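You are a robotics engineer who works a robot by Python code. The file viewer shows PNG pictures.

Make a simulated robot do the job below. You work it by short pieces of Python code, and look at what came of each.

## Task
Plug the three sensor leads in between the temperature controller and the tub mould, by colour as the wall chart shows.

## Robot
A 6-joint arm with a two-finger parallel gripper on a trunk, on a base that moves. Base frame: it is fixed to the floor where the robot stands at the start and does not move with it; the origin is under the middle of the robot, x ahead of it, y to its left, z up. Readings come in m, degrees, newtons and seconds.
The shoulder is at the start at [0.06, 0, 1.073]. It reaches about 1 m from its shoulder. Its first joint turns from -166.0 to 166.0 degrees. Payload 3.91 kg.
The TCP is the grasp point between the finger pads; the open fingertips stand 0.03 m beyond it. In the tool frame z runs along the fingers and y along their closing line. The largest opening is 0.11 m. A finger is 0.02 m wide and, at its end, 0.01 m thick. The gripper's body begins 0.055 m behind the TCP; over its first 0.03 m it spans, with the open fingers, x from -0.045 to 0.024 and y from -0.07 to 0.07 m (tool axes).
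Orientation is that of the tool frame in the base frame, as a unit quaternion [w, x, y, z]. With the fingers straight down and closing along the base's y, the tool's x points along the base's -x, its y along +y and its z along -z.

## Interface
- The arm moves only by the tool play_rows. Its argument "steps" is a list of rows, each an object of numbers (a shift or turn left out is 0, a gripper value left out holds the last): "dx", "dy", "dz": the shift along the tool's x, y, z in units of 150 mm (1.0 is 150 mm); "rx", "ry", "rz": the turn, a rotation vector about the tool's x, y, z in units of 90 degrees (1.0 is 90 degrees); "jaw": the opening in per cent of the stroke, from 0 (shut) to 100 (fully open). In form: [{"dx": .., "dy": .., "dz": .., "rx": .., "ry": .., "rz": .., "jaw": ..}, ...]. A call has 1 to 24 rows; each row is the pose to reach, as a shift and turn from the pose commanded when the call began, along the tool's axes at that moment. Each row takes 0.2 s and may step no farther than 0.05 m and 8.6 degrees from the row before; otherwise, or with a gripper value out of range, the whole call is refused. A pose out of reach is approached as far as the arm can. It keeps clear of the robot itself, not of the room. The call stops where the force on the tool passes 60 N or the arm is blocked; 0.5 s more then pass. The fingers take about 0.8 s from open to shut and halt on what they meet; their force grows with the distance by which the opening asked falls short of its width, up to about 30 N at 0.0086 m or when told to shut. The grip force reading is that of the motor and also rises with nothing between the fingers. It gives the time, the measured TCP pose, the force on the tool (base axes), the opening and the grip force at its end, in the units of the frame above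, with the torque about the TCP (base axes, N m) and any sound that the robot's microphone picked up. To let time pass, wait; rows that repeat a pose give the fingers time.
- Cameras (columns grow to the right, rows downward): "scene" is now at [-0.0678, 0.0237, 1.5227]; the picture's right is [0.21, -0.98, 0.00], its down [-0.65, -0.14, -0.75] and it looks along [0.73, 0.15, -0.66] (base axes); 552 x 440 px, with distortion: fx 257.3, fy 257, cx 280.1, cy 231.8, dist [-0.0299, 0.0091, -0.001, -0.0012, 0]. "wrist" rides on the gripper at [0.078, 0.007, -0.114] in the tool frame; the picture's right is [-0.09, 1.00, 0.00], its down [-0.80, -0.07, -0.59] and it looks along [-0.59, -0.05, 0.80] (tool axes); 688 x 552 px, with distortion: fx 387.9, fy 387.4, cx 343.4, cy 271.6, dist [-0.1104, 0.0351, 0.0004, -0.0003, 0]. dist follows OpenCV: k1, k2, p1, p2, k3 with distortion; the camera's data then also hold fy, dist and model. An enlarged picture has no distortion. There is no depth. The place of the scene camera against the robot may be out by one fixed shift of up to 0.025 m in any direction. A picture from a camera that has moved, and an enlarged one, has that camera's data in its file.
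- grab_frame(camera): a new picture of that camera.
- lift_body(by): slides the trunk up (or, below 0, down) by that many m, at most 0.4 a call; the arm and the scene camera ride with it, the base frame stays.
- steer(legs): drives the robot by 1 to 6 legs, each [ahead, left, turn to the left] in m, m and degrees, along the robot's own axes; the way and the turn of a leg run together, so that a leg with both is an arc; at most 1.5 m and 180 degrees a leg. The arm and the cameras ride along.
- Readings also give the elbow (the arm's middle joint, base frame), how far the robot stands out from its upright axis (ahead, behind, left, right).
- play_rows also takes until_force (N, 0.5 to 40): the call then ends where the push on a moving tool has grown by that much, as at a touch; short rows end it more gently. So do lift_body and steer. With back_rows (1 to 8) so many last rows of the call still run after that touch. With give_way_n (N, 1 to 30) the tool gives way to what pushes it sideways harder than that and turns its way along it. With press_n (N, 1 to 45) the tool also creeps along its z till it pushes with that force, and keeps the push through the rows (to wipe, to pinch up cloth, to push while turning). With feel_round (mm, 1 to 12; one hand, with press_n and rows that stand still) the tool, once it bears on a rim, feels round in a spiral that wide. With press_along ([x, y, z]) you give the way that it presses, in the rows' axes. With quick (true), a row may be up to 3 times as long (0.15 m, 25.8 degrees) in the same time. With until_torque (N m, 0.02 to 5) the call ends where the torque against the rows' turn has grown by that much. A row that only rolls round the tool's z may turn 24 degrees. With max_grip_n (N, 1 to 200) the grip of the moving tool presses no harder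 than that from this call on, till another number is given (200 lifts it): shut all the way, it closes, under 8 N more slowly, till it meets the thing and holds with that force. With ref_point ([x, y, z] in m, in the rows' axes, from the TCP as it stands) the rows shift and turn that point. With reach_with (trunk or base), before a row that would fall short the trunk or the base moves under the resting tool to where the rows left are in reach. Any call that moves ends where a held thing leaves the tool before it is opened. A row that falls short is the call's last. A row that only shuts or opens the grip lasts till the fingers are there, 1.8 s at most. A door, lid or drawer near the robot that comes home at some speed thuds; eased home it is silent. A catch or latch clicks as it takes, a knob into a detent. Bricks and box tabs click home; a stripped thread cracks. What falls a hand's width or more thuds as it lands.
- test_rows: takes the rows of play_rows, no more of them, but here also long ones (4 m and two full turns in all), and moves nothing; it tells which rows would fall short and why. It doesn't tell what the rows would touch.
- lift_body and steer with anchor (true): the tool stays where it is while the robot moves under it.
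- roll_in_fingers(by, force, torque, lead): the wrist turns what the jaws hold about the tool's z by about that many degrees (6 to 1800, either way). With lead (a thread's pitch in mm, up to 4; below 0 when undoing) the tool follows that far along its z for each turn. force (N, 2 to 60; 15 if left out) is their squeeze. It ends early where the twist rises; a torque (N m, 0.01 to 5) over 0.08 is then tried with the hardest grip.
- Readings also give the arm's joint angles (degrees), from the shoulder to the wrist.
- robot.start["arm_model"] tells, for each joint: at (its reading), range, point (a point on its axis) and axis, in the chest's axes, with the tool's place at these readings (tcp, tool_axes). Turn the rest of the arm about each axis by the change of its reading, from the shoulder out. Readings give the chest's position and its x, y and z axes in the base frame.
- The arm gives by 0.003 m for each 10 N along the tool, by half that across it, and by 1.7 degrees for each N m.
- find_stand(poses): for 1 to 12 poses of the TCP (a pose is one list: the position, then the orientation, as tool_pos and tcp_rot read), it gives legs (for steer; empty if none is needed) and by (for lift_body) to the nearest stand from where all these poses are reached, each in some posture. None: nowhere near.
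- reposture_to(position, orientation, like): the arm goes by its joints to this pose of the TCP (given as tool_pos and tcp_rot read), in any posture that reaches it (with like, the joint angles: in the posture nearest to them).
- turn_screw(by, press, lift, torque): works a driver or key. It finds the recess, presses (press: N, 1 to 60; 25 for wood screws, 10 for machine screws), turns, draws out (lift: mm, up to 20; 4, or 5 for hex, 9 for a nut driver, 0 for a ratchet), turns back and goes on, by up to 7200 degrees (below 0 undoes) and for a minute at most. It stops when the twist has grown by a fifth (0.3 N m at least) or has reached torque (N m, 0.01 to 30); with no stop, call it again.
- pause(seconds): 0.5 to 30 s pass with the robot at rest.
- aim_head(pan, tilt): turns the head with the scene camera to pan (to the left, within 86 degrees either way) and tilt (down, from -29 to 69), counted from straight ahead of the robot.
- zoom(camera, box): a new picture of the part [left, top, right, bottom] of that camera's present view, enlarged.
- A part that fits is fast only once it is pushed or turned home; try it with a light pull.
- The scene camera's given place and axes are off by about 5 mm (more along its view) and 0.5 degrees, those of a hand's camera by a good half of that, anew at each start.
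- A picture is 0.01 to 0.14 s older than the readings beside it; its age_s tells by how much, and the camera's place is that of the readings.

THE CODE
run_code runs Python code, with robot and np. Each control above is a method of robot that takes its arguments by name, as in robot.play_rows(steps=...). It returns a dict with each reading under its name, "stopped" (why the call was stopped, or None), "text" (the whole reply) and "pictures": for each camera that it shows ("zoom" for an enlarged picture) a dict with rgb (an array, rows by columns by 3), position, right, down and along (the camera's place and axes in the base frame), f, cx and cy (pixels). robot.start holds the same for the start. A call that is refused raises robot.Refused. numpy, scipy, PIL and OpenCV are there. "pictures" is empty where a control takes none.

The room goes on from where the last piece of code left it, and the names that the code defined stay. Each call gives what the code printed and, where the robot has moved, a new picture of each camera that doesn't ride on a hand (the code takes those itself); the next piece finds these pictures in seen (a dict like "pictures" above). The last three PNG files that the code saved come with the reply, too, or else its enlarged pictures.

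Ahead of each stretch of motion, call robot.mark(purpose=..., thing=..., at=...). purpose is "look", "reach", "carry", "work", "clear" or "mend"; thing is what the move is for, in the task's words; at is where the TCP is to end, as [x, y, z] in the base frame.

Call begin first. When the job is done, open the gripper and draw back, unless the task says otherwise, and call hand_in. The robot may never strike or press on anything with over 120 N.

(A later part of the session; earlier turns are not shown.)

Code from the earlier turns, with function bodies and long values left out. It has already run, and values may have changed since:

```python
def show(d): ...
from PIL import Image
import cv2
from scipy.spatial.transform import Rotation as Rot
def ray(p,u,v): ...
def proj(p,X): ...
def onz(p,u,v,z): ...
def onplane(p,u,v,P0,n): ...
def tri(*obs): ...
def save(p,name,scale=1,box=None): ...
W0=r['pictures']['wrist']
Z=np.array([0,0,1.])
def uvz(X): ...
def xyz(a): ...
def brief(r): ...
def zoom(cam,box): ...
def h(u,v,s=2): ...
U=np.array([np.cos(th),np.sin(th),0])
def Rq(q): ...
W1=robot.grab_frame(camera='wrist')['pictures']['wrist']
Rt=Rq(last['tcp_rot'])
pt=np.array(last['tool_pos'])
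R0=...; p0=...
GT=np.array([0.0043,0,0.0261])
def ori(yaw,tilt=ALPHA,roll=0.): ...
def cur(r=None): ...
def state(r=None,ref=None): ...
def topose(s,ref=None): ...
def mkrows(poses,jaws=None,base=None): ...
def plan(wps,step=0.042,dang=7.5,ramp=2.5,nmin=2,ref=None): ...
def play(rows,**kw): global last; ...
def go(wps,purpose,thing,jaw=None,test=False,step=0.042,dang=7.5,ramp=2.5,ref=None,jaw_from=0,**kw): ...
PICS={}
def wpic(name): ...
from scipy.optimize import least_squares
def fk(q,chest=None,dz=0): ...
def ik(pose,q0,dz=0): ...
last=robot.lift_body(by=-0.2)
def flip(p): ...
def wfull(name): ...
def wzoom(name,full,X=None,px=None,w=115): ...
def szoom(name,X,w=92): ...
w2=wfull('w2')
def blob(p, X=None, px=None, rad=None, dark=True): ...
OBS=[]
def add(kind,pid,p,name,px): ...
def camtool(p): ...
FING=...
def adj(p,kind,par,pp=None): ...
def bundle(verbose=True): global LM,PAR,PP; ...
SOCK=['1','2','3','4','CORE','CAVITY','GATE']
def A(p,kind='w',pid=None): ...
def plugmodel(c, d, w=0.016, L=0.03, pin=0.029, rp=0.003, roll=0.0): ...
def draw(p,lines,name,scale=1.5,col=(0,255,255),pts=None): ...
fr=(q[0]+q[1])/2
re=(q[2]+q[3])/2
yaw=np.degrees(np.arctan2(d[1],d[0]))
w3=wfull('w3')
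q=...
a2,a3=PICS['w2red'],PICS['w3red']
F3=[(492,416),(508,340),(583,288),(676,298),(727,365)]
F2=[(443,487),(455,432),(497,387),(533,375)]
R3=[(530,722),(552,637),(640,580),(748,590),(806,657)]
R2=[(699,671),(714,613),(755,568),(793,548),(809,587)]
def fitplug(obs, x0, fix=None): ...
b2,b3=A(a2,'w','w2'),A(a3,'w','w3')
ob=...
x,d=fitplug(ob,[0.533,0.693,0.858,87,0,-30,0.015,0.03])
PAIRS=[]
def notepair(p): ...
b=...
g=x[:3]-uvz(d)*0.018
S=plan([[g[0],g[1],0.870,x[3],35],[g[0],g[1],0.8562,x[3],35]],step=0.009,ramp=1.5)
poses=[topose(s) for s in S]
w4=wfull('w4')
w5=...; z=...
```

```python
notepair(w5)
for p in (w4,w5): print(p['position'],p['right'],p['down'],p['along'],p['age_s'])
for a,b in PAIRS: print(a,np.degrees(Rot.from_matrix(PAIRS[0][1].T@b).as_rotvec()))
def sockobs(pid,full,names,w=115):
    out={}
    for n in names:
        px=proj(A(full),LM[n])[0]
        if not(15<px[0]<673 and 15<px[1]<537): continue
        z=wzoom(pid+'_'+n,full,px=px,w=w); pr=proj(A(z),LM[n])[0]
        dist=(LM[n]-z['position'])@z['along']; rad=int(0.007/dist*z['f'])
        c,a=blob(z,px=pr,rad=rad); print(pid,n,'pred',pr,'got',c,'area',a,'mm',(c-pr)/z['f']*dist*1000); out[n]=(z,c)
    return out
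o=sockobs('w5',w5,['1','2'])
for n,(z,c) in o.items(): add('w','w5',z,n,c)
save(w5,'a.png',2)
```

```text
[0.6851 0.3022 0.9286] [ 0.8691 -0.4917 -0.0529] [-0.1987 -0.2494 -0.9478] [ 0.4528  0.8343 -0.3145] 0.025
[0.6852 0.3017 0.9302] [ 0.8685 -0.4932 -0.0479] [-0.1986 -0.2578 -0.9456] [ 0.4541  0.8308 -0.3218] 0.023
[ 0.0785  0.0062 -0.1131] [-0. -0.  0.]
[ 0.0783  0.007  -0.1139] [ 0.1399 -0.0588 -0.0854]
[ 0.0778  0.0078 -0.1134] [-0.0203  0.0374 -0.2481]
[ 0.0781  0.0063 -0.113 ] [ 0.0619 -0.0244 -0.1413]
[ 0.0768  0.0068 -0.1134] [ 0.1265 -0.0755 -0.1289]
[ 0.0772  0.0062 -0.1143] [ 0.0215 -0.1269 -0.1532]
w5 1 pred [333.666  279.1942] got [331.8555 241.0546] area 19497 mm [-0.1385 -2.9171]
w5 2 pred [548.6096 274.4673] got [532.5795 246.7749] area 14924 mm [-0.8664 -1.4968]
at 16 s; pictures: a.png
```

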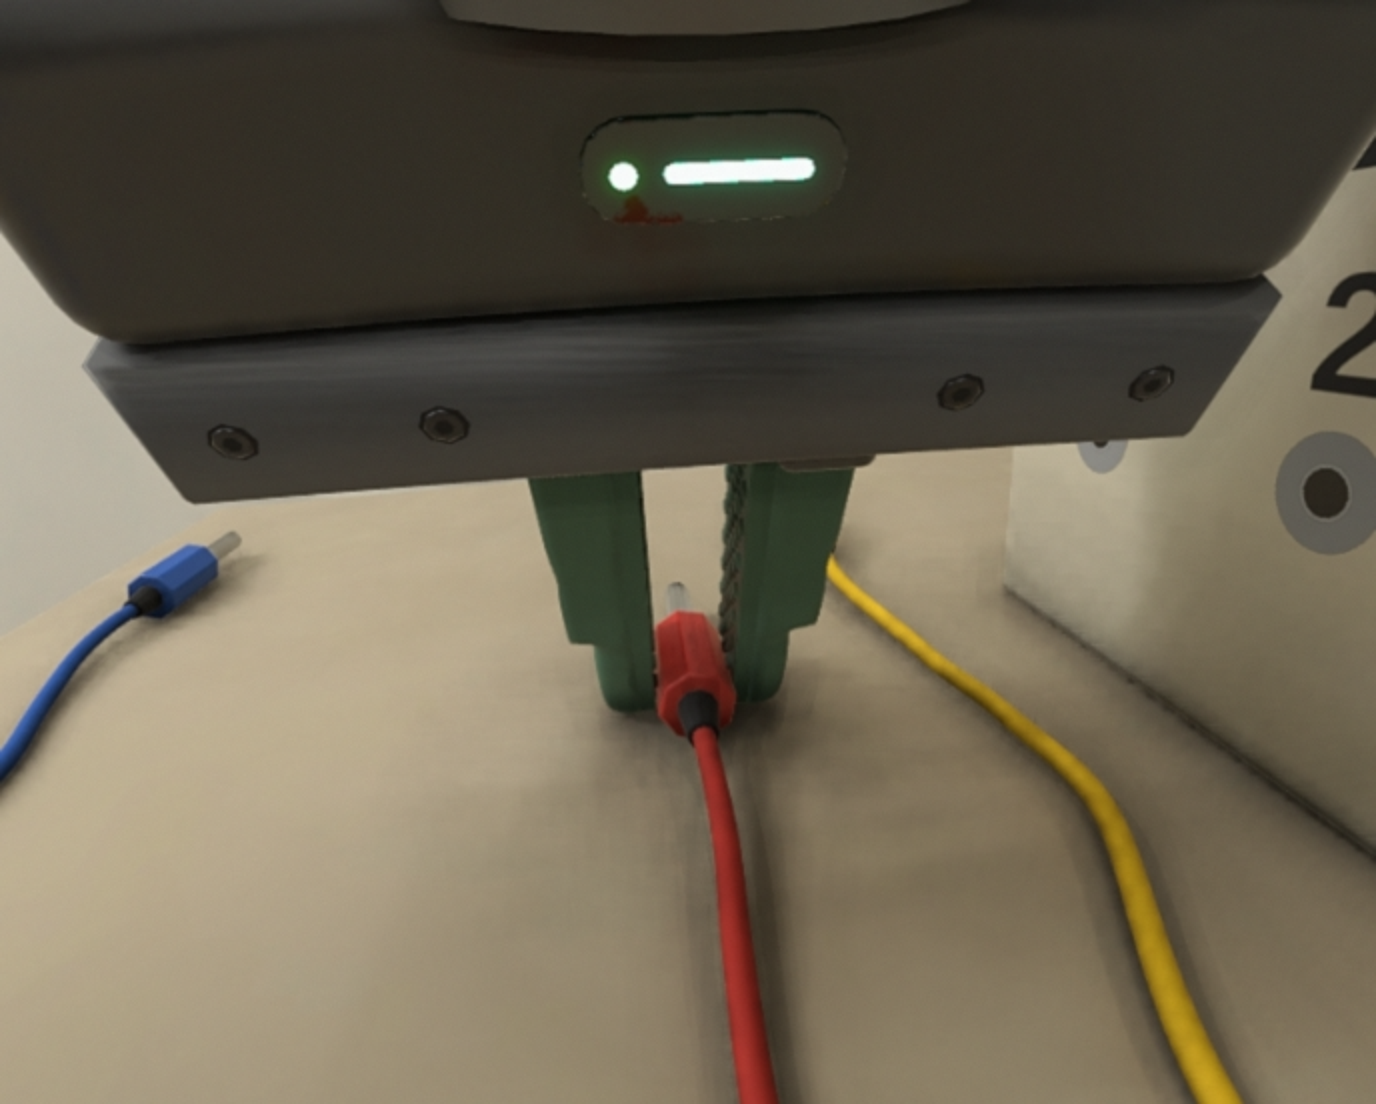

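```python
OBS[:]=[o for o in OBS if not(o[1]=='w5' and o[3]=='1')]
s3=uvz(LM['3']); s=state()
go([[0.529,0.672,0.880,82,35],[0.522,0.62,0.905,42,35],[0.540,0.582,0.901,7,35],[s3[0]-0.048-0.014,s3[1],s3[2],0,35]],'carry','red lead, left plug',step=0.03,dang=7)
w6=wfull('w6'); notepair(w6); save(w6,'a.png',2)
p,R=cur(); z=wzoom('w6p',w6,p+R@GT+U*0.025,w=130); save(z,'b.png',1.5)
```

```text
{'time_s': 19.2, 'tool_pos': [0.7308, 0.3227, 0.9214], 'tcp_rot': [0.299, 0.184, 0.935, -0.056], 'force': [0.1, 0.4, 0.4], 'ft_torque': [-0.04, 0.0, 0.0], 'opening': 0.0138, 'finger_force': 30.0, 'joint angles': [-0.8, 33.3, 0.0, 83.5, -36.2, 41.6, 66.3], 'stopped': None}
  >> ["joints allow a turn about the tool's z of: [100.0, -230.0]"]
  state [ 0.5653  0.576   0.8976  0.131  35.4075  0.3042] F(uvz) [-0.0593  0.408   0.4   ]
at 19 s; pictures: scene, a.png, b.png
```

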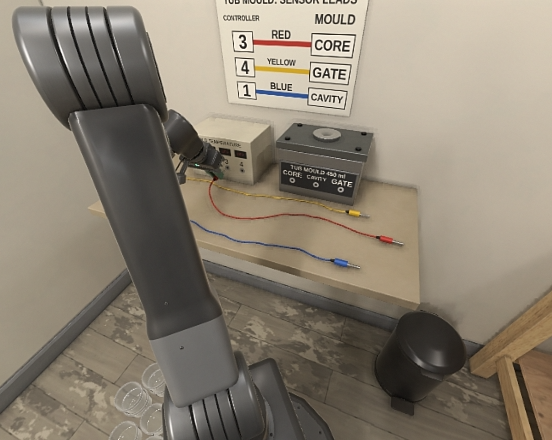

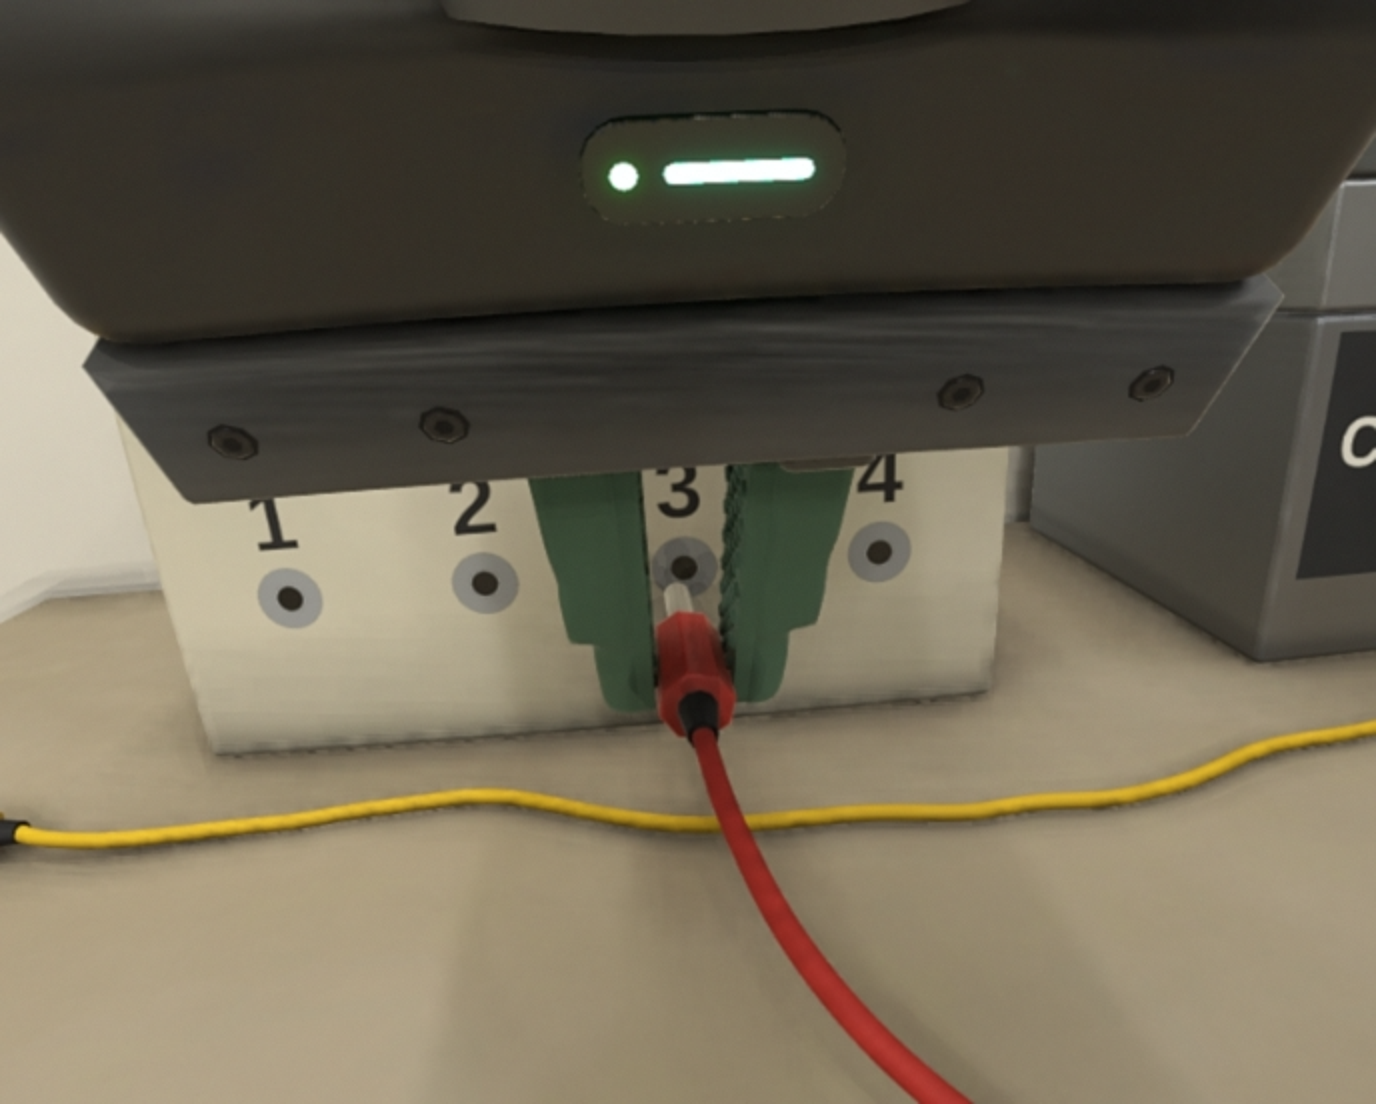

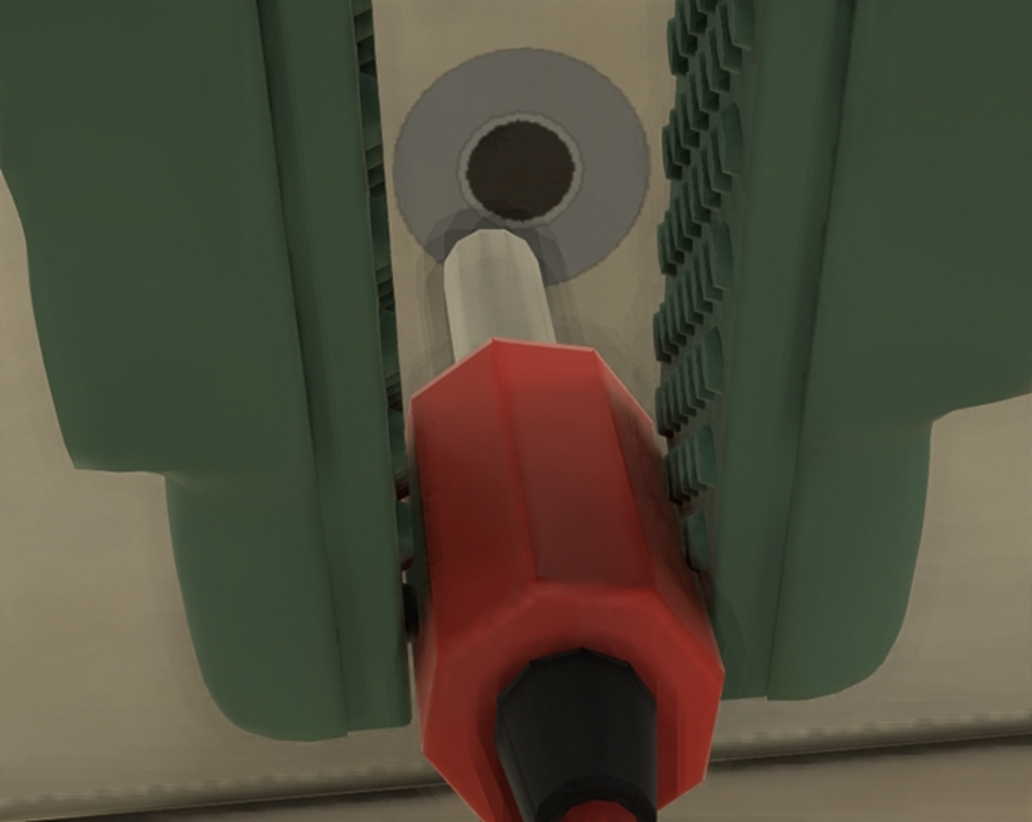

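```python
def adj(p,kind,par,pp=None):
    q=dict(p); C=np.stack([p['right'],p['down'],p['along']],1)
    if kind=='w':
        sg=1 if (p['tool'][1].T@p['right'])[1]>0 else -1
        B=C*np.array([sg,sg,1]); dt,dr=par[0:3],par[3:6]; piv=p['tool'][0]
    else: B=C; dt,dr=par[6:9],par[9:12]; piv=p['position']
    pos=p['position']+B@dt; C=Rot.from_rotvec(B@dr).as_matrix()@C
    if pp is not None:
        Rp=Rot.from_rotvec(pp[3:]).as_matrix(); pos=piv+Rp@(pos-piv)+pp[:3]; C=Rp@C
    q['position']=pos; q['right'],q['down'],q['along']=C.T; return q
def meanCT():
    return np.mean([a for a,b in PAIRS],0),Rot.from_matrix([b for a,b in PAIRS]).mean().as_matrix()
def bundle(verbose=True):
    global PAR,LM,PP
    names=sorted({o[3] for o in OBS}); pids=sorted({o[1] for o in OBS})
    X0=[LM[n] if n in LM else tri(*[(o[2],*o[4]) for o in OBS if o[3]==n])[0] for n in names]
    x0=np.r_[PAR,np.ravel([PP.get(i,np.zeros(6)) for i in pids]),np.ravel(X0)]
    ct,cR=meanCT(); FG=[]
    for p,px,Xt in FING:
        q=dict(p); q['position']=ct; q['right'],q['down'],q['along']=cR.T; q['tool']=(np.zeros(3),np.eye(3)); FG.append((q,px,np.array(Xt)))
    rs=np.array([[np.radians(0.2 if i[0]=='w' else 0.08)] for i in pids])
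    def f(x,det=False):
        par=x[:12]; pp=x[12:12+6*len(pids)].reshape(-1,6); L=dict(zip(names,x[12+6*len(pids):].reshape(-1,3)))
        res=[par[:3]/0.003,par[3:6]/np.radians(0.3),par[6:9]/0.015,par[9:12]/np.radians(0.5),(pp[:,:3]/0.0007).ravel(),(pp[:,3:]/rs).ravel()]
        cache={}
        for k,pid,p,n,px in OBS:
            key=id(p)
            if key not in cache: cache[key]=adj(p,k,par,pp[pids.index(pid)])
            e=proj(cache[key],L[n])[0]-px
            sg=(0.8 if k=='w' else 0.4) if n in SOCK else 1.0
            res.append(e/sg)
            if det and np.abs(e).max()>1.5: print('  res',pid,n,e)
        for p,px,Xt in FG: res.append((proj(adj(p,'w',par),Xt)[0]-px)/4.)
        zs=np.array([L[n][2] for n in SOCK]); res.append((zs-zs.mean())/0.0001)
        c=[L[n] for n in '1234']; res.append((c[0]-2*c[1]+c[2])/0.00005); res.append((c[1]-2*c[2]+c[3])/0.00005); res.append((L['CORE']-2*L['CAVITY']+L['GATE'])/0.00005)
        res.append([(np.linalg.norm(c[0]-c[3])-0.165)/0.0003,(np.linalg.norm(L['CORE']-L['GATE'])-0.15)/0.0003])
        return np.concatenate(res)
    s=least_squares(f,x0,x_scale=0.001); x=s.x
    PAR=x[:12]; PP=dict(zip(pids,x[12:12+6*len(pids)].reshape(-1,6))); LM=dict(zip(names,x[12+6*len(pids):].reshape(-1,3)))
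    sd=np.sqrt(np.diag(np.linalg.pinv(s.jac.T@s.jac)))
    print('cost',round(s.cost,1),len(s.fun),'wrist',PAR[:3]*1000,np.degrees(PAR[3:6]),'sd',sd[:3]*1000,'scene',PAR[6:9]*1000,np.degrees(PAR[9:]))
    f(x,True)
    if verbose:
        for i,n in enumerate(names):
            if n in SOCK or n=='rLboot': print(n,uvz(LM[n]),(sd[12+6*len(pids)+3*i:][:3]*1000).round(1))
o=sockobs('w6',w6,['1','2','4'])
for n,(z,c) in o.items(): add('w','w6',z,n,c)
z=PICS['w6p']; c,a=blob(z,px=h(520,170,1.5),rad=42); print(c*1.5,a); add('w','w6',z,'3',c)
bundle(); print({k:(v[:3]*1000,np.degrees(v[3:])) for k,v in PP.items()})
b=A(z,'w','w6')
Fv={1:(413,399),2:(494,339),3:(596,350),4:(652,425)}; Rv={0:(423,750),1:(440,650),2:(537,580),3:(655,590),4:(724,672),5:(706,779)}
ob=[(b,0,k,h(*q,1.5)) for k,q in Fv.items()]+[(b,1,k,h(*q,1.5)) for k,q in Rv.items()]
x,d=fitplug(ob,[0.583,0.576,0.898,0,0,-30,0.0137,0.0292],{6:(0.0137,0.00001),7:(0.0292,0.0001)})
for pin in (0.026,0.027,0.028): print(pin,(proj(b,xyz(x[:3])+d*pin)+.5)*1.5-.5, uvz(xyz(x[:3])+d*pin)-uvz(LM['3']))
draw(b,plugmodel(xyz(x[:3]),d,x[6],x[7],roll=x[5]),'a.png',pts=[LM['3']])
sz=szoom('s6',LM['3']-U*0.03); save(sz,'b.png',2)
```

```text
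w6 1 pred [352.7109 270.171 ] got [315.5591 294.2813] area 4895 mm [-3.6794  2.3878]
w6 2 pred [348.9248 271.6434] got [383.5181 254.6862] area 4847 mm [ 3.2542 -1.5952]
w6 4 pred [338.7086 273.1838] got [364.068  257.0227] area 4410 mm [ 2.4244 -1.5451]
[519.5058 170.5941] 3636
cost 783.1 190 wrist [ 6.6219  0.3808 -0.3632] [ 0.4754 -1.8306  0.0223] sd [0.6075 0.4817 0.4936] scene [11.5807  7.1435  4.2501] [-0.0807 -0.1713 -0.2817]
  res w2 2 [ 1.9997 -0.5027]
  res s1 FL [ 1.9632 -0.0149]
  res w2 FL [-1.5037 -0.931 ]
  res w3 1 [-3.9362  0.8599]
  res w3 2 [ 2.4306 -0.0091]
  res w2 rf2 [-0.1857  1.5511]
  res w6 1 [  7.1539 -10.1409]
  res w6 2 [-13.6739  13.5542]
  res w6 4 [-0.0257 -5.1897]
  res w6 3 [7.2008 1.3496]
1 [0.6218 0.6829 0.9003] [0.6 0.6 0.6]
2 [0.6225 0.6279 0.9005] [0.6 0.5 0.6]
3 [0.623  0.5732 0.9004] [0.7 0.5 0.6]
4 [0.6236 0.5185 0.9002] [0.8 0.5 0.6]
CAVITY [0.625  0.2704 0.9004] [1.6 0.8 0.6]
CORE [0.6244 0.3456 0.9004] [1.4 0.7 0.6]
GATE [0.6256 0.1952 0.9004] [1.9 0.9 0.6]
rLboot [0.5288 0.6517 0.858 ] [0.7 0.5 0.7]
{'s1': (array([0.248 , 0.0981, 0.0523]), array([-0.0544, -0.0209,  0.0695])), 's2': (array([-0.2527, -0.1225, -0.0697]), array([ 0.0519,  0.023 , -0.0615])), 'w2': (array([-1.4806,  0.5015, -1.0785]), array([-0.0744,  0.0569,  1.3188])), 'w3': (array([-3.1518, -1.7325,  1.9322]), array([-0.234 ,  0.3962,  1.1582])), 'w5': (array([ 0.2153, -1.0099, -0.4135]), array([ 0.0704,  0.0463, -0.0765])), 'w6': (array([ 4.4218,  2.2653, -0.4228]), array([-0.1201, -0.0202, -2.9861]))}
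fit [  0.5835   0.5795   0.8974  -3.9078   0.3053 -33.8864   0.0137   0.0292] rms 0.8405573409607826
0.026 [[495.3986 288.4089]] [-0.0136  0.0045 -0.0029]
0.027 [[494.356  282.7781]] [-0.0126  0.0044 -0.0029]
0.028 [[493.3233 277.2009]] [-0.0116  0.0043 -0.0029]
at 19 s; pictures: a.png, b.png
```

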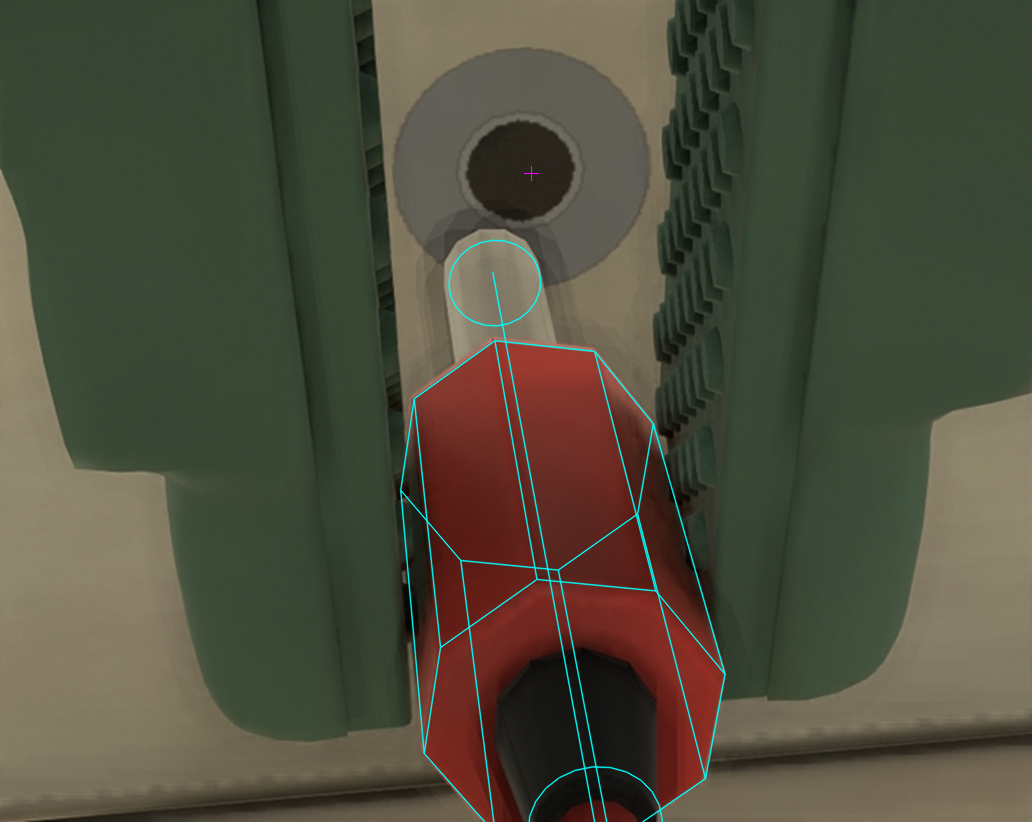

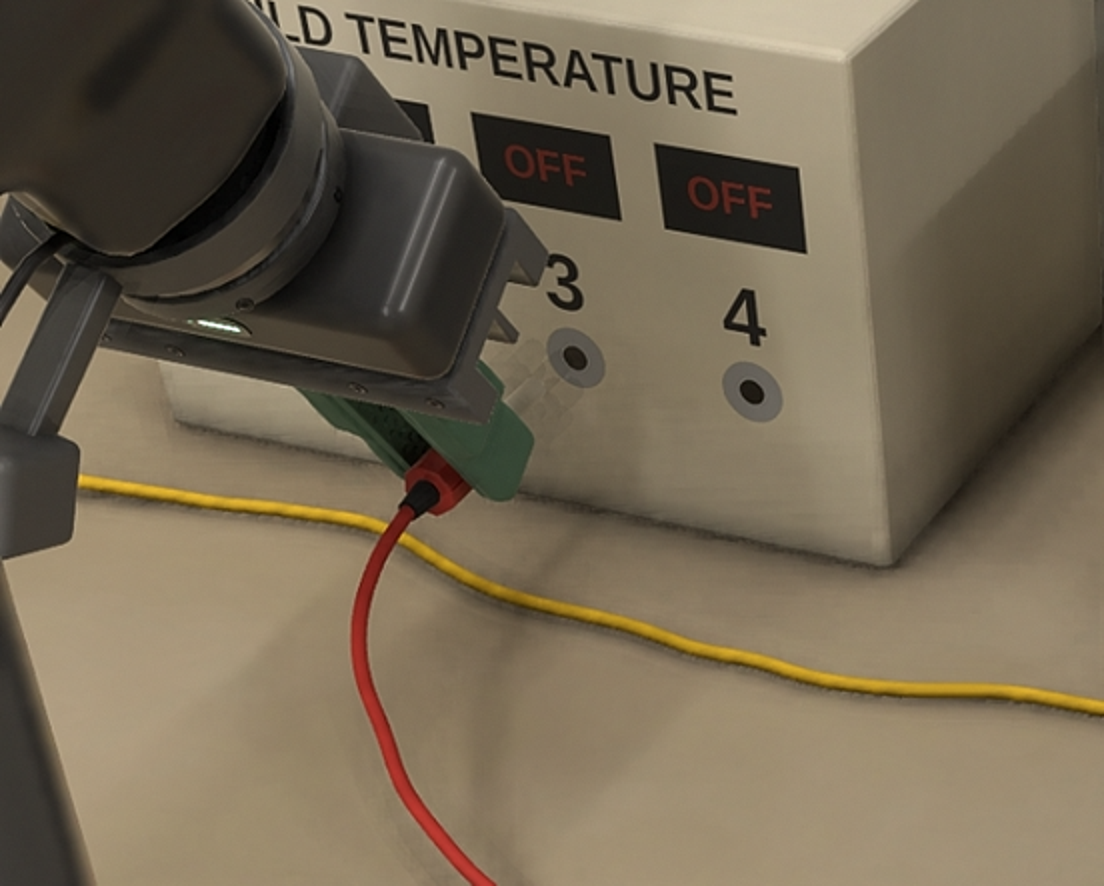

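```python
def hole(p,pr,rpx):
    # dark disc of about rpx pixels radius inside a lighter ring, near pr
    g=p['rgb'].astype(np.float32).mean(2); g=cv2.GaussianBlur(g,(0,0),1.2); lg=np.log(g+5)
    k=int(rpx*1.7); yy,xx=np.mgrid[-k:k+1,-k:k+1]; rr=np.hypot(xx,yy)
    a=(rr<rpx*0.7).astype(np.float32); b=((rr>rpx*1.2)&(rr<rpx*1.7)).astype(np.float32)
    sc=cv2.filter2D(lg,-1,b/b.sum()-a/a.sum()); Y,X=np.mgrid[:g.shape[0],:g.shape[1]]
    sc[np.hypot(X-pr[0],Y-pr[1])>rpx*2]=-9; v,u=np.unravel_index(sc.argmax(),sc.shape)
    c=np.array([u,v],float)
    from scipy.ndimage import map_coordinates
    for it in range(2):
        pts=[]; rs=np.arange(rpx*0.45,rpx*1.6,0.25)
        for an in np.linspace(0,2*np.pi,72,endpoint=False):
            e=np.array([np.cos(an),np.sin(an)]); pr_=map_coordinates(g,[c[1]+rs*e[1],c[0]+rs*e[0]],order=1,mode='nearest')
            i=np.gradient(pr_).argmax(); pts.append(c+rs[i]*e)
        pts=np.array(pts,np.float32); keep=np.ones(len(pts),bool)
        for j in range(4):
            (cx,cy),(A_,B_),ang=cv2.fitEllipse(pts[keep]); t=np.radians(ang); q=(pts-[cx,cy])@np.array([[np.cos(t),-np.sin(t)],[np.sin(t),np.cos(t)]])
            e=(np.hypot(q[:,0]/A_*2,q[:,1]/B_*2)-1)*rpx; keep=np.abs(e)<max(0.8,2.5*np.median(np.abs(e)))
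        c=np.array([cx,cy])
    return c,(A_,B_,keep.mean())
def sockobs(pid,full,names,w=115,reuse=False,addit=True):
    out={}
    for n in names:
        px=proj(A(full),LM[n])[0]
        if not(15<px[0]<673 and 15<px[1]<537): continue
        z=PICS[pid+'_'+n] if reuse else wzoom(pid+'_'+n,full,px=px,w=w); pr=proj(A(z),LM[n])[0]
        dist=(LM[n]-z['position'])@z['along']
        c,a=hole(z,pr,0.0036/dist*z['f']); print(pid,n,'got',c.round(1),'dia mm',(np.array(a[:2])/z['f']*dist*1000).round(2),'inl',round(a[2],2),'off mm',((c-pr)/z['f']*dist*1000).round(2)); out[n]=(z,c)
        if addit and a[2]>0.7: add('w',pid,z,n,c)
    return out
OBS[:]=[o for o in OBS if o[1] not in ('w5','w6')]
PAR=np.zeros(12); PP={}; bundle(False)
o=sockobs('w5',w5,['2'],reuse=True)
PICS['w6_3']=PICS['w6p']; o=sockobs('w6',w6,['1','2','3','4'],reuse=True)
bundle(); print({k:((v[:3]*1000).round(2),np.degrees(v[3:]).round(2)) for k,v in PP.items()})
b=A(PICS['w6p'],'w','w6')
ob=[(b,0,k,h(*q,1.5)) for k,q in Fv.items()]+[(b,1,k,h(*q,1.5)) for k,q in Rv.items()]
x,d=fitplug(ob,[0.583,0.576,0.898,0,0,-30,0.0137,0.0292],{6:(0.0137,0.00001),7:(0.0292,0.0001)})
for pin in (0.027,0.028,0.029): print(pin,(proj(b,xyz(x[:3])+d*pin)+.5)*1.5-.5, uvz(xyz(x[:3])+d*pin)-uvz(LM['3']))
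draw(b,plugmodel(xyz(x[:3]),d,x[6],x[7],roll=x[5]),'a.png',pts=[LM['3']])
draw(adj(sz,'s',PAR),plugmodel(xyz(x[:3]),d,x[6],x[7],roll=x[5]),'b.png',2,pts=[LM['3'],LM['4']])
```

```text
cost 8.3 168 wrist [ 0.2133 -0.1613  0.806 ] [ 0.2893 -0.0264  0.1584] sd [0.736  0.5015 0.6433] scene [ 9.5569 10.0477 10.0354] [ 0.0437 -0.2341  0.1289]
w5 2 got [532.6 246.6] dia mm [7.37 7.5 ] inl 0.86 off mm [-0.82 -1.25]
w6 1 got [389.9 254. ] dia mm [6.61 7.96] inl 0.96 off mm [ 2.92 -1.32]
w6 2 got [383.2 254.7] dia mm [6.83 7.63] inl 0.93 off mm [ 2.39 -1.36]
w6 3 got [345.3 116.6] dia mm [7.25 8.  ] inl 0.68 off mm [ 1.8  -1.07]
w6 4 got [364.2 257. ] dia mm [6.75 7.58] inl 0.94 off mm [ 1.45 -1.43]
cost 13.1 188 wrist [ 0.0239 -0.1156 -0.354 ] [0.2639 0.0277 0.1567] sd [0.6154 0.4822 0.5027] scene [10.657  10.0013  9.3259] [ 0.0848 -0.2365  0.0703]
1 [0.6248 0.6846 0.8994] [0.6 0.6 0.6]
2 [0.6246 0.6296 0.8994] [0.6 0.5 0.6]
3 [0.6244 0.5746 0.8994] [0.7 0.5 0.6]
4 [0.6243 0.5197 0.8994] [0.8 0.5 0.6]
CAVITY [0.6231 0.2721 0.8994] [1.6 0.8 0.6]
CORE [0.6234 0.3471 0.8994] [1.4 0.7 0.6]
GATE [0.6228 0.1971 0.8994] [1.9 0.9 0.6]
rLboot [0.5325 0.6542 0.8564] [0.7 0.5 0.7]
{'s1': (array([-0.12, -0.06,  0.16]), array([-0.01,  0.  ,  0.02])), 's2': (array([ 0.12,  0.03, -0.19]), array([ 0.02, -0.  , -0.01])), 'w2': (array([ 0.44, -0.2 , -0.06]), array([-0.03,  0.05, -0.  ])), 'w3': (array([-0.18, -0.12,  0.63]), array([-0.16, -0.08, -0.01])), 'w5': (array([ 0.15, -0.75, -0.43]), array([ 0.06,  0.05, -0.06])), 'w6': (array([-0.41,  1.09, -0.1 ]), array([ 0.09, -0.  ,  0.09]))}
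fit [  0.5795   0.577    0.8977   0.8675   0.5619 -33.0086   0.0137   0.0292] rms 0.8405573409624074
0.027 [[494.356  282.7781]] [-0.0179  0.0028 -0.0014]
0.028 [[493.3233 277.2009]] [-0.0169  0.0028 -0.0014]
0.029 [[492.3004 271.6765]] [-0.0159  0.0028 -0.0014]
at 19 s; pictures: a.png, b.png
```

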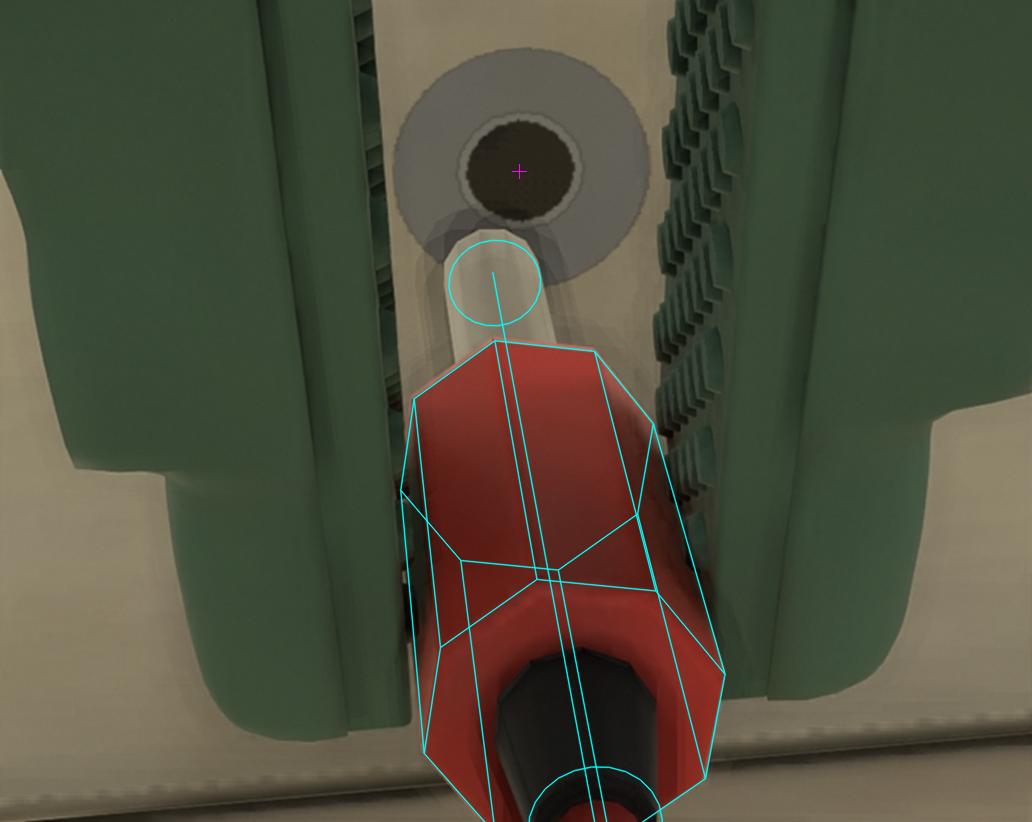

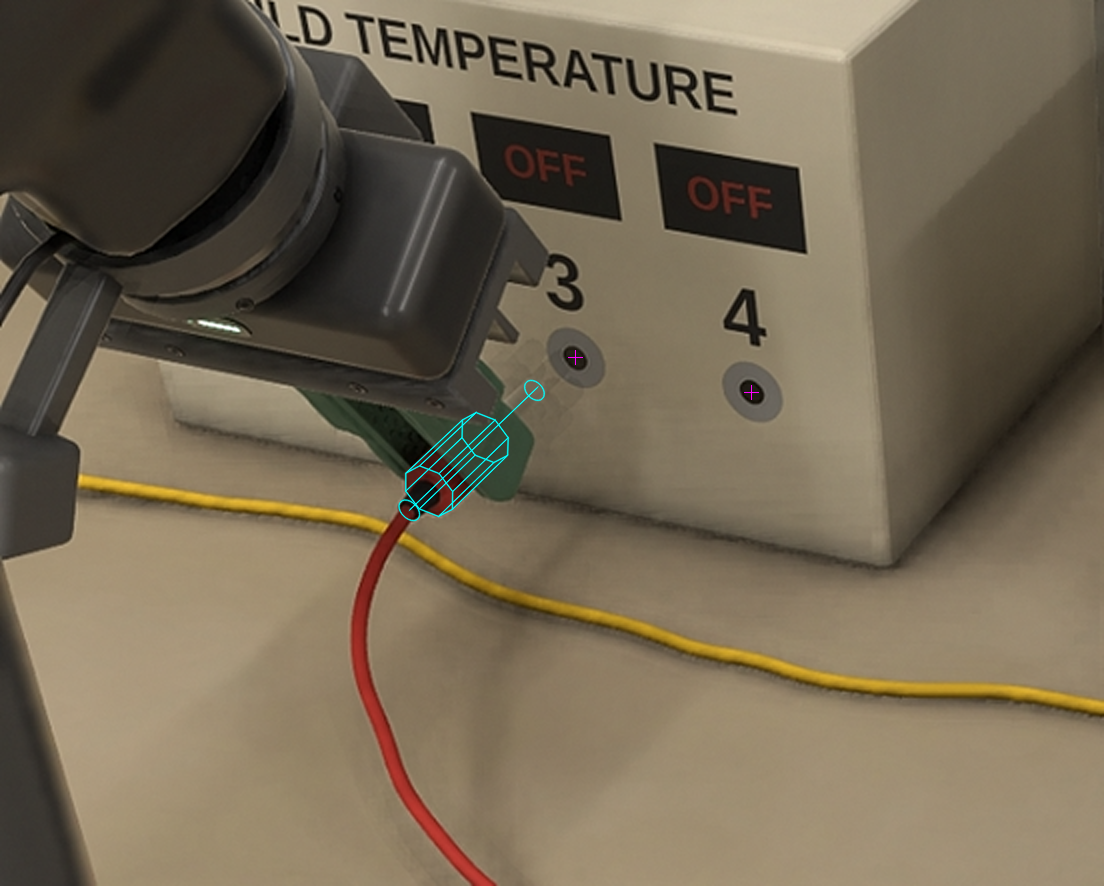

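```python
def normal():
    e=LM['1']-LM['GATE']; e[2]=0; e/=np.linalg.norm(e); return np.cross(e,Z)
def insert_rows(x,d,sock,pid,depth,dz=0.,stepmm=4.,pre=0.005,rot=1.0):
    # relative rows: bring the pin on the socket's axis, then feed till the handle's front is 'depth' past the face
    n=normal(); p,R=cur(); pp=PP[pid]; Rp=Rot.from_rotvec(pp[3:]).as_matrix(); p=p+pp[:3]; R=Rp@R
    tip=xyz(x[:3])+d*0.030; S=LM[sock]+Z*dz; gap=(S-tip)@n
    w=np.cross(d,n)*rot; lat=(S-tip)-gap*n
    print('gap',gap,'lateral',uvz(lat),'turn',np.degrees(uvz(w)))
    poses=[]
    def at(fr,adv):
        Q=Rot.from_rotvec(w*fr).as_matrix(); return tip+lat*fr+n*adv+Q@(p-tip),Q@R
    a0=max(gap-pre,0.001)
    poses+=[at(0.6,a0*0.35),at(1,a0*0.7),at(1,a0)]
    end=gap+0.030+depth; k=int(np.ceil((end-a0)/stepmm*1000))
    poses+=[at(1,a) for a in np.linspace(a0,end,k+1)[1:]]
    return mkrows(poses,base=(p,R)),poses
rows,poses=insert_rows(x,d,'3','w6',0.0,dz=0.0003,stepmm=3)
s_before=state(); gap0=(LM['3']-xyz(x[:3]))@normal()
robot.mark(purpose='work',thing='red lead into controller socket 3',at=[float(v) for v in poses[-1][0]])
play(rows,until_force=7)
print('advance',state()[0]-s_before[0],'of',gap0)
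w7=wfull('w7'); notepair(w7); p,R=cur(); z=wzoom('w7p',w7,p+R@GT+U*0.012,w=130); save(z,'a.png',1.5)
sz=szoom('s7',LM['3']-U*0.02); save(sz,'b.png',2)
```

```text
gap 0.014953533140455477 lateral [-0.     -0.0028  0.0017] turn [ 0.0024  0.5619 -1.1093]
{'time_s': 22.4, 'tool_pos': [0.7609, 0.309, 0.9226], 'tcp_rot': [0.292, 0.191, 0.935, -0.057], 'force': [1.2, -0.4, -1.5], 'ft_torque': [0.0, 0.0, 0.0], 'opening': 0.0137, 'finger_force': 29.4, 'joint angles': [1.6, 36.5, 0.0, 77.1, -33.0, 43.8, 61.5], 'stopped': "stopped in row 13: the force on the tool changed by as much as was asked; the commanded pose now lies on the row's line, as far along as the tool got"}
  >> ["joints allow a turn about the tool's z of: [110.0, -230.0]", "stopped in row 13: the force on the tool changed by as much as was asked; the commanded pose now lies on the row's line, as far along as the tool got"]
  state [ 0.598   0.5746  0.8987 -0.7023 34.6293  0.2841] F(uvz) [ 1.262   0.0853 -1.5   ]
advance 0.03272445335849561 of 0.04494646761453134
at 22 s; pictures: scene, a.png, b.png
```

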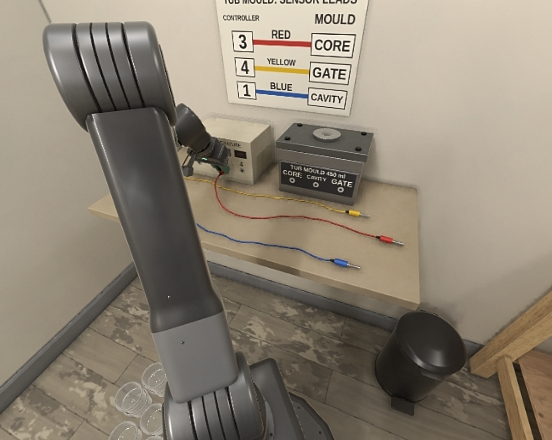

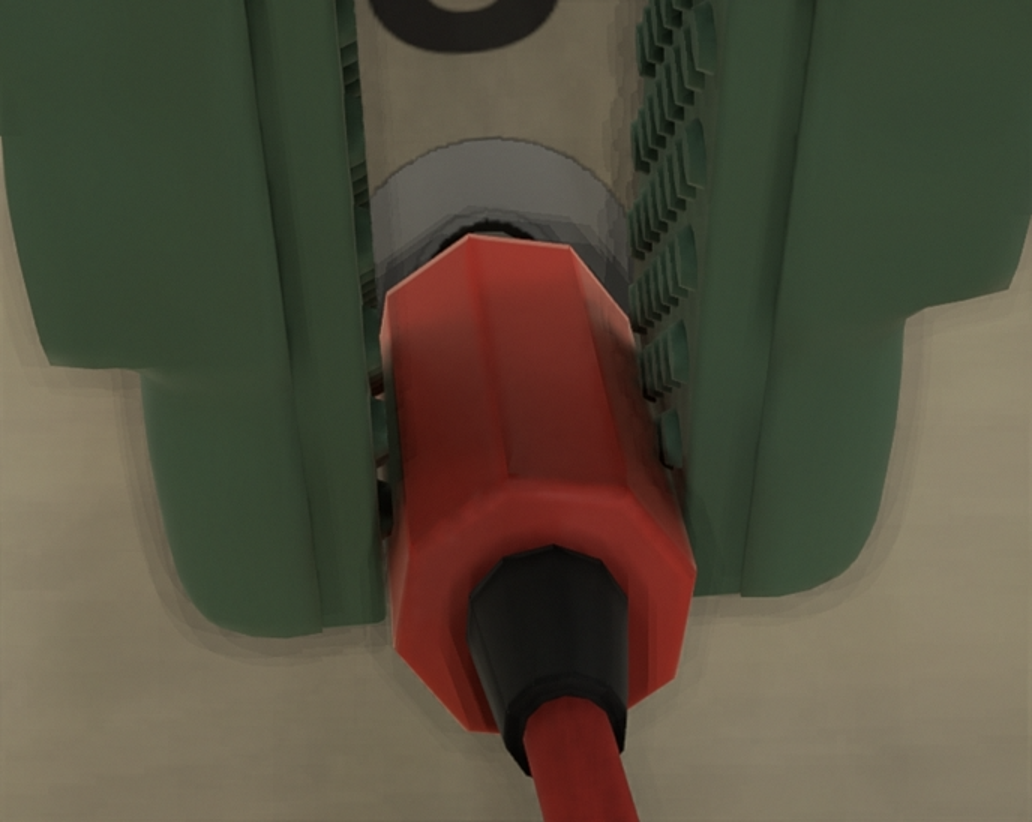

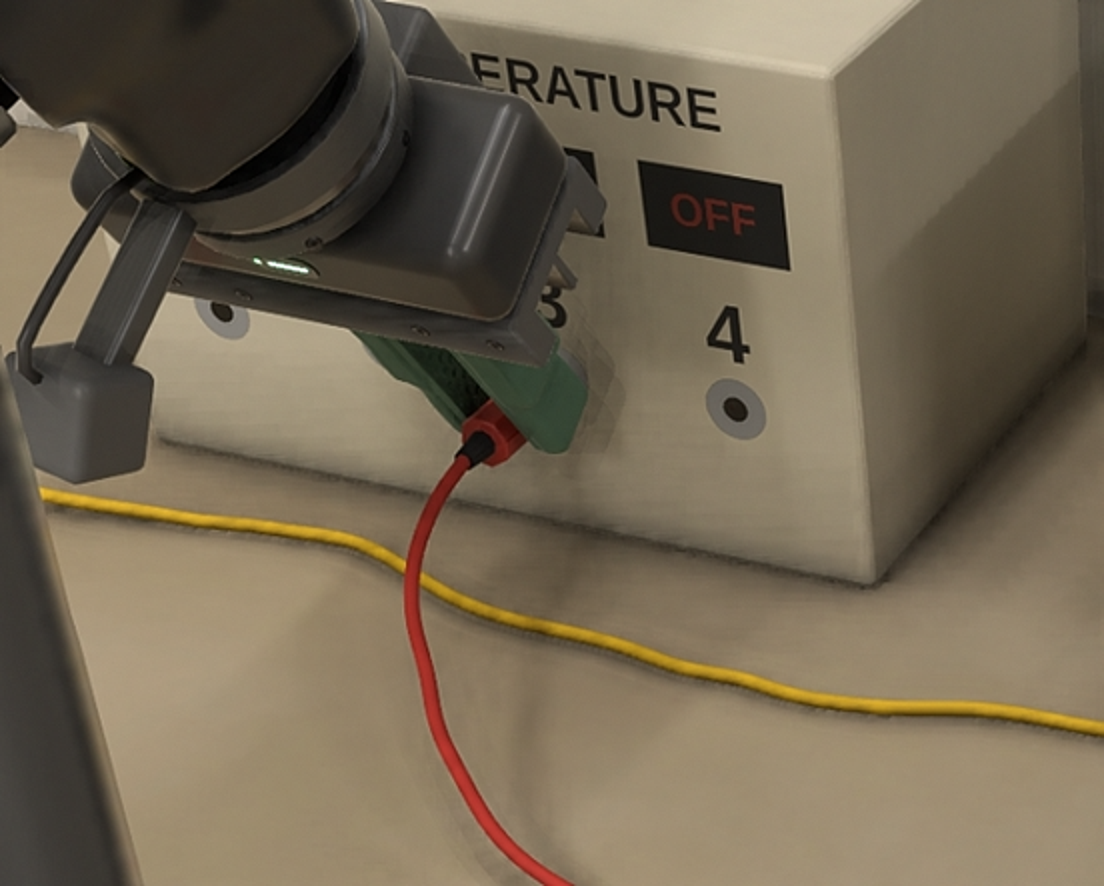

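```python
def line(vec,n,jaw=None):
    p,R=cur(); return mkrows([(p+np.array(vec)*k/n,R) for k in range(1,n+1)],None if jaw is None else [jaw]*n)
n=normal(); p,R=cur()
robot.mark(purpose='work',thing='red lead into controller socket 3',at=[float(v) for v in p+n*0.012])
play(line(n*0.017,8),until_force=24)
print('advance',state()[0]-s_before[0],'of',gap0)
w8=wfull('w8'); notepair(w8); p,R=cur(); z=wzoom('w8p',w8,p+R@GT+U*0.012,w=130); save(z,'a.png',1.5)
sz=szoom('s8',LM['3']-U*0.02); save(sz,'b.png',2)
```

```text
{'time_s': 24.2, 'tool_pos': [0.7714, 0.3033, 0.9236], 'tcp_rot': [0.287, 0.192, 0.937, -0.057], 'force': [-14.6, 5.9, -0.7], 'ft_torque': [0.1, 0.29, 0.04], 'opening': 0.0137, 'finger_force': 30.5, 'joint angles': [2.5, 37.9, 0.0, 74.2, -30.9, 45.1, 58.6], 'stopped': None}
  >> ["joints allow a turn about the tool's z of: [110.0, -230.0]", 'heard: snap']
  state [ 0.6097  0.5733  0.8996 -0.8009 34.0196  0.1941] F(uvz) [-15.7469  -0.0813  -0.7   ]
advance 0.04434634531278947 of 0.04494646761453134
at 24 s; pictures: scene, a.png, b.png
```

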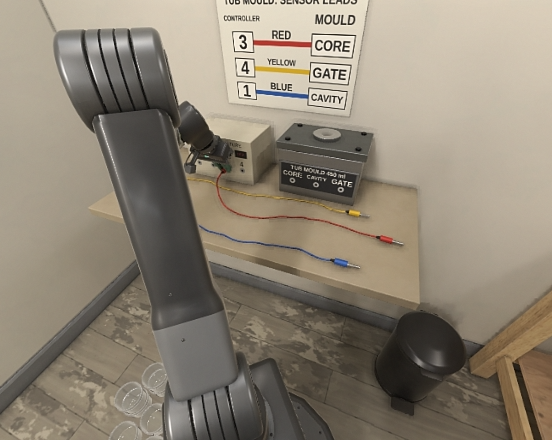

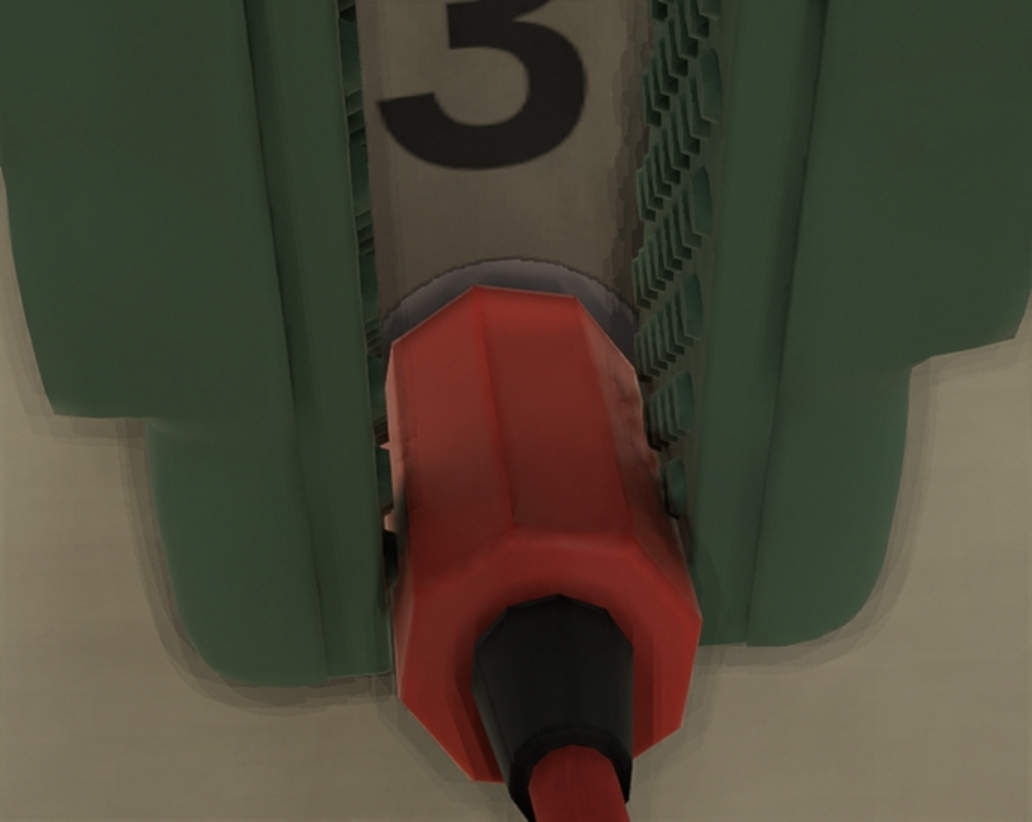

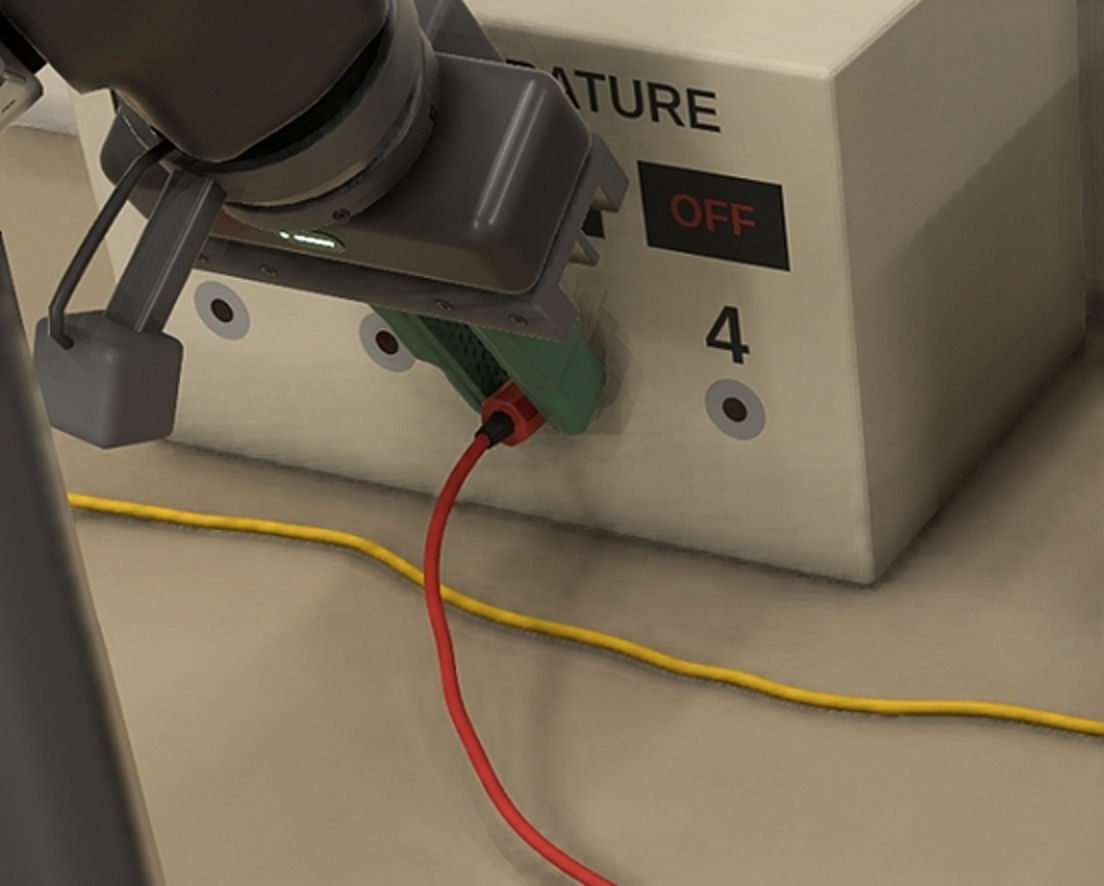

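```python
p,R=cur(); g_home=state()
robot.mark(purpose='work',thing='red lead in controller socket 3 (light pull)',at=[float(v) for v in p-n*0.001])
rows=line(-n*0.0062,2); play(rows+rows[-1:]*2)
w9=wfull('w9'); p,R=cur(); z=wzoom('w9p',w9,p+R@GT+U*0.012,w=130); save(z,'a.png',1.5); save(w9,'b.png',2)
```

```text
{'time_s': 25.1, 'tool_pos': [0.7711, 0.3033, 0.9233], 'tcp_rot': [0.291, 0.191, 0.936, -0.056], 'force': [-0.8, 2.3, -0.4], 'ft_torque': [0.08, 0.03, 0.07], 'opening': 0.0137, 'finger_force': 30.1, 'joint angles': [2.3, 37.6, 0.0, 75.1, -31.7, 44.3, 59.5], 'stopped': None}
  >> ['mean force: [-1.0, 1.88, 0.15]', "joints allow a turn about the tool's z of: [110.0, -230.0]"]
  state [ 0.6096  0.5732  0.8993 -0.6544 34.4671  0.3625] F(uvz) [-1.6129  1.8244 -0.4   ]
at 25 s; pictures: scene, a.png, b.png
```

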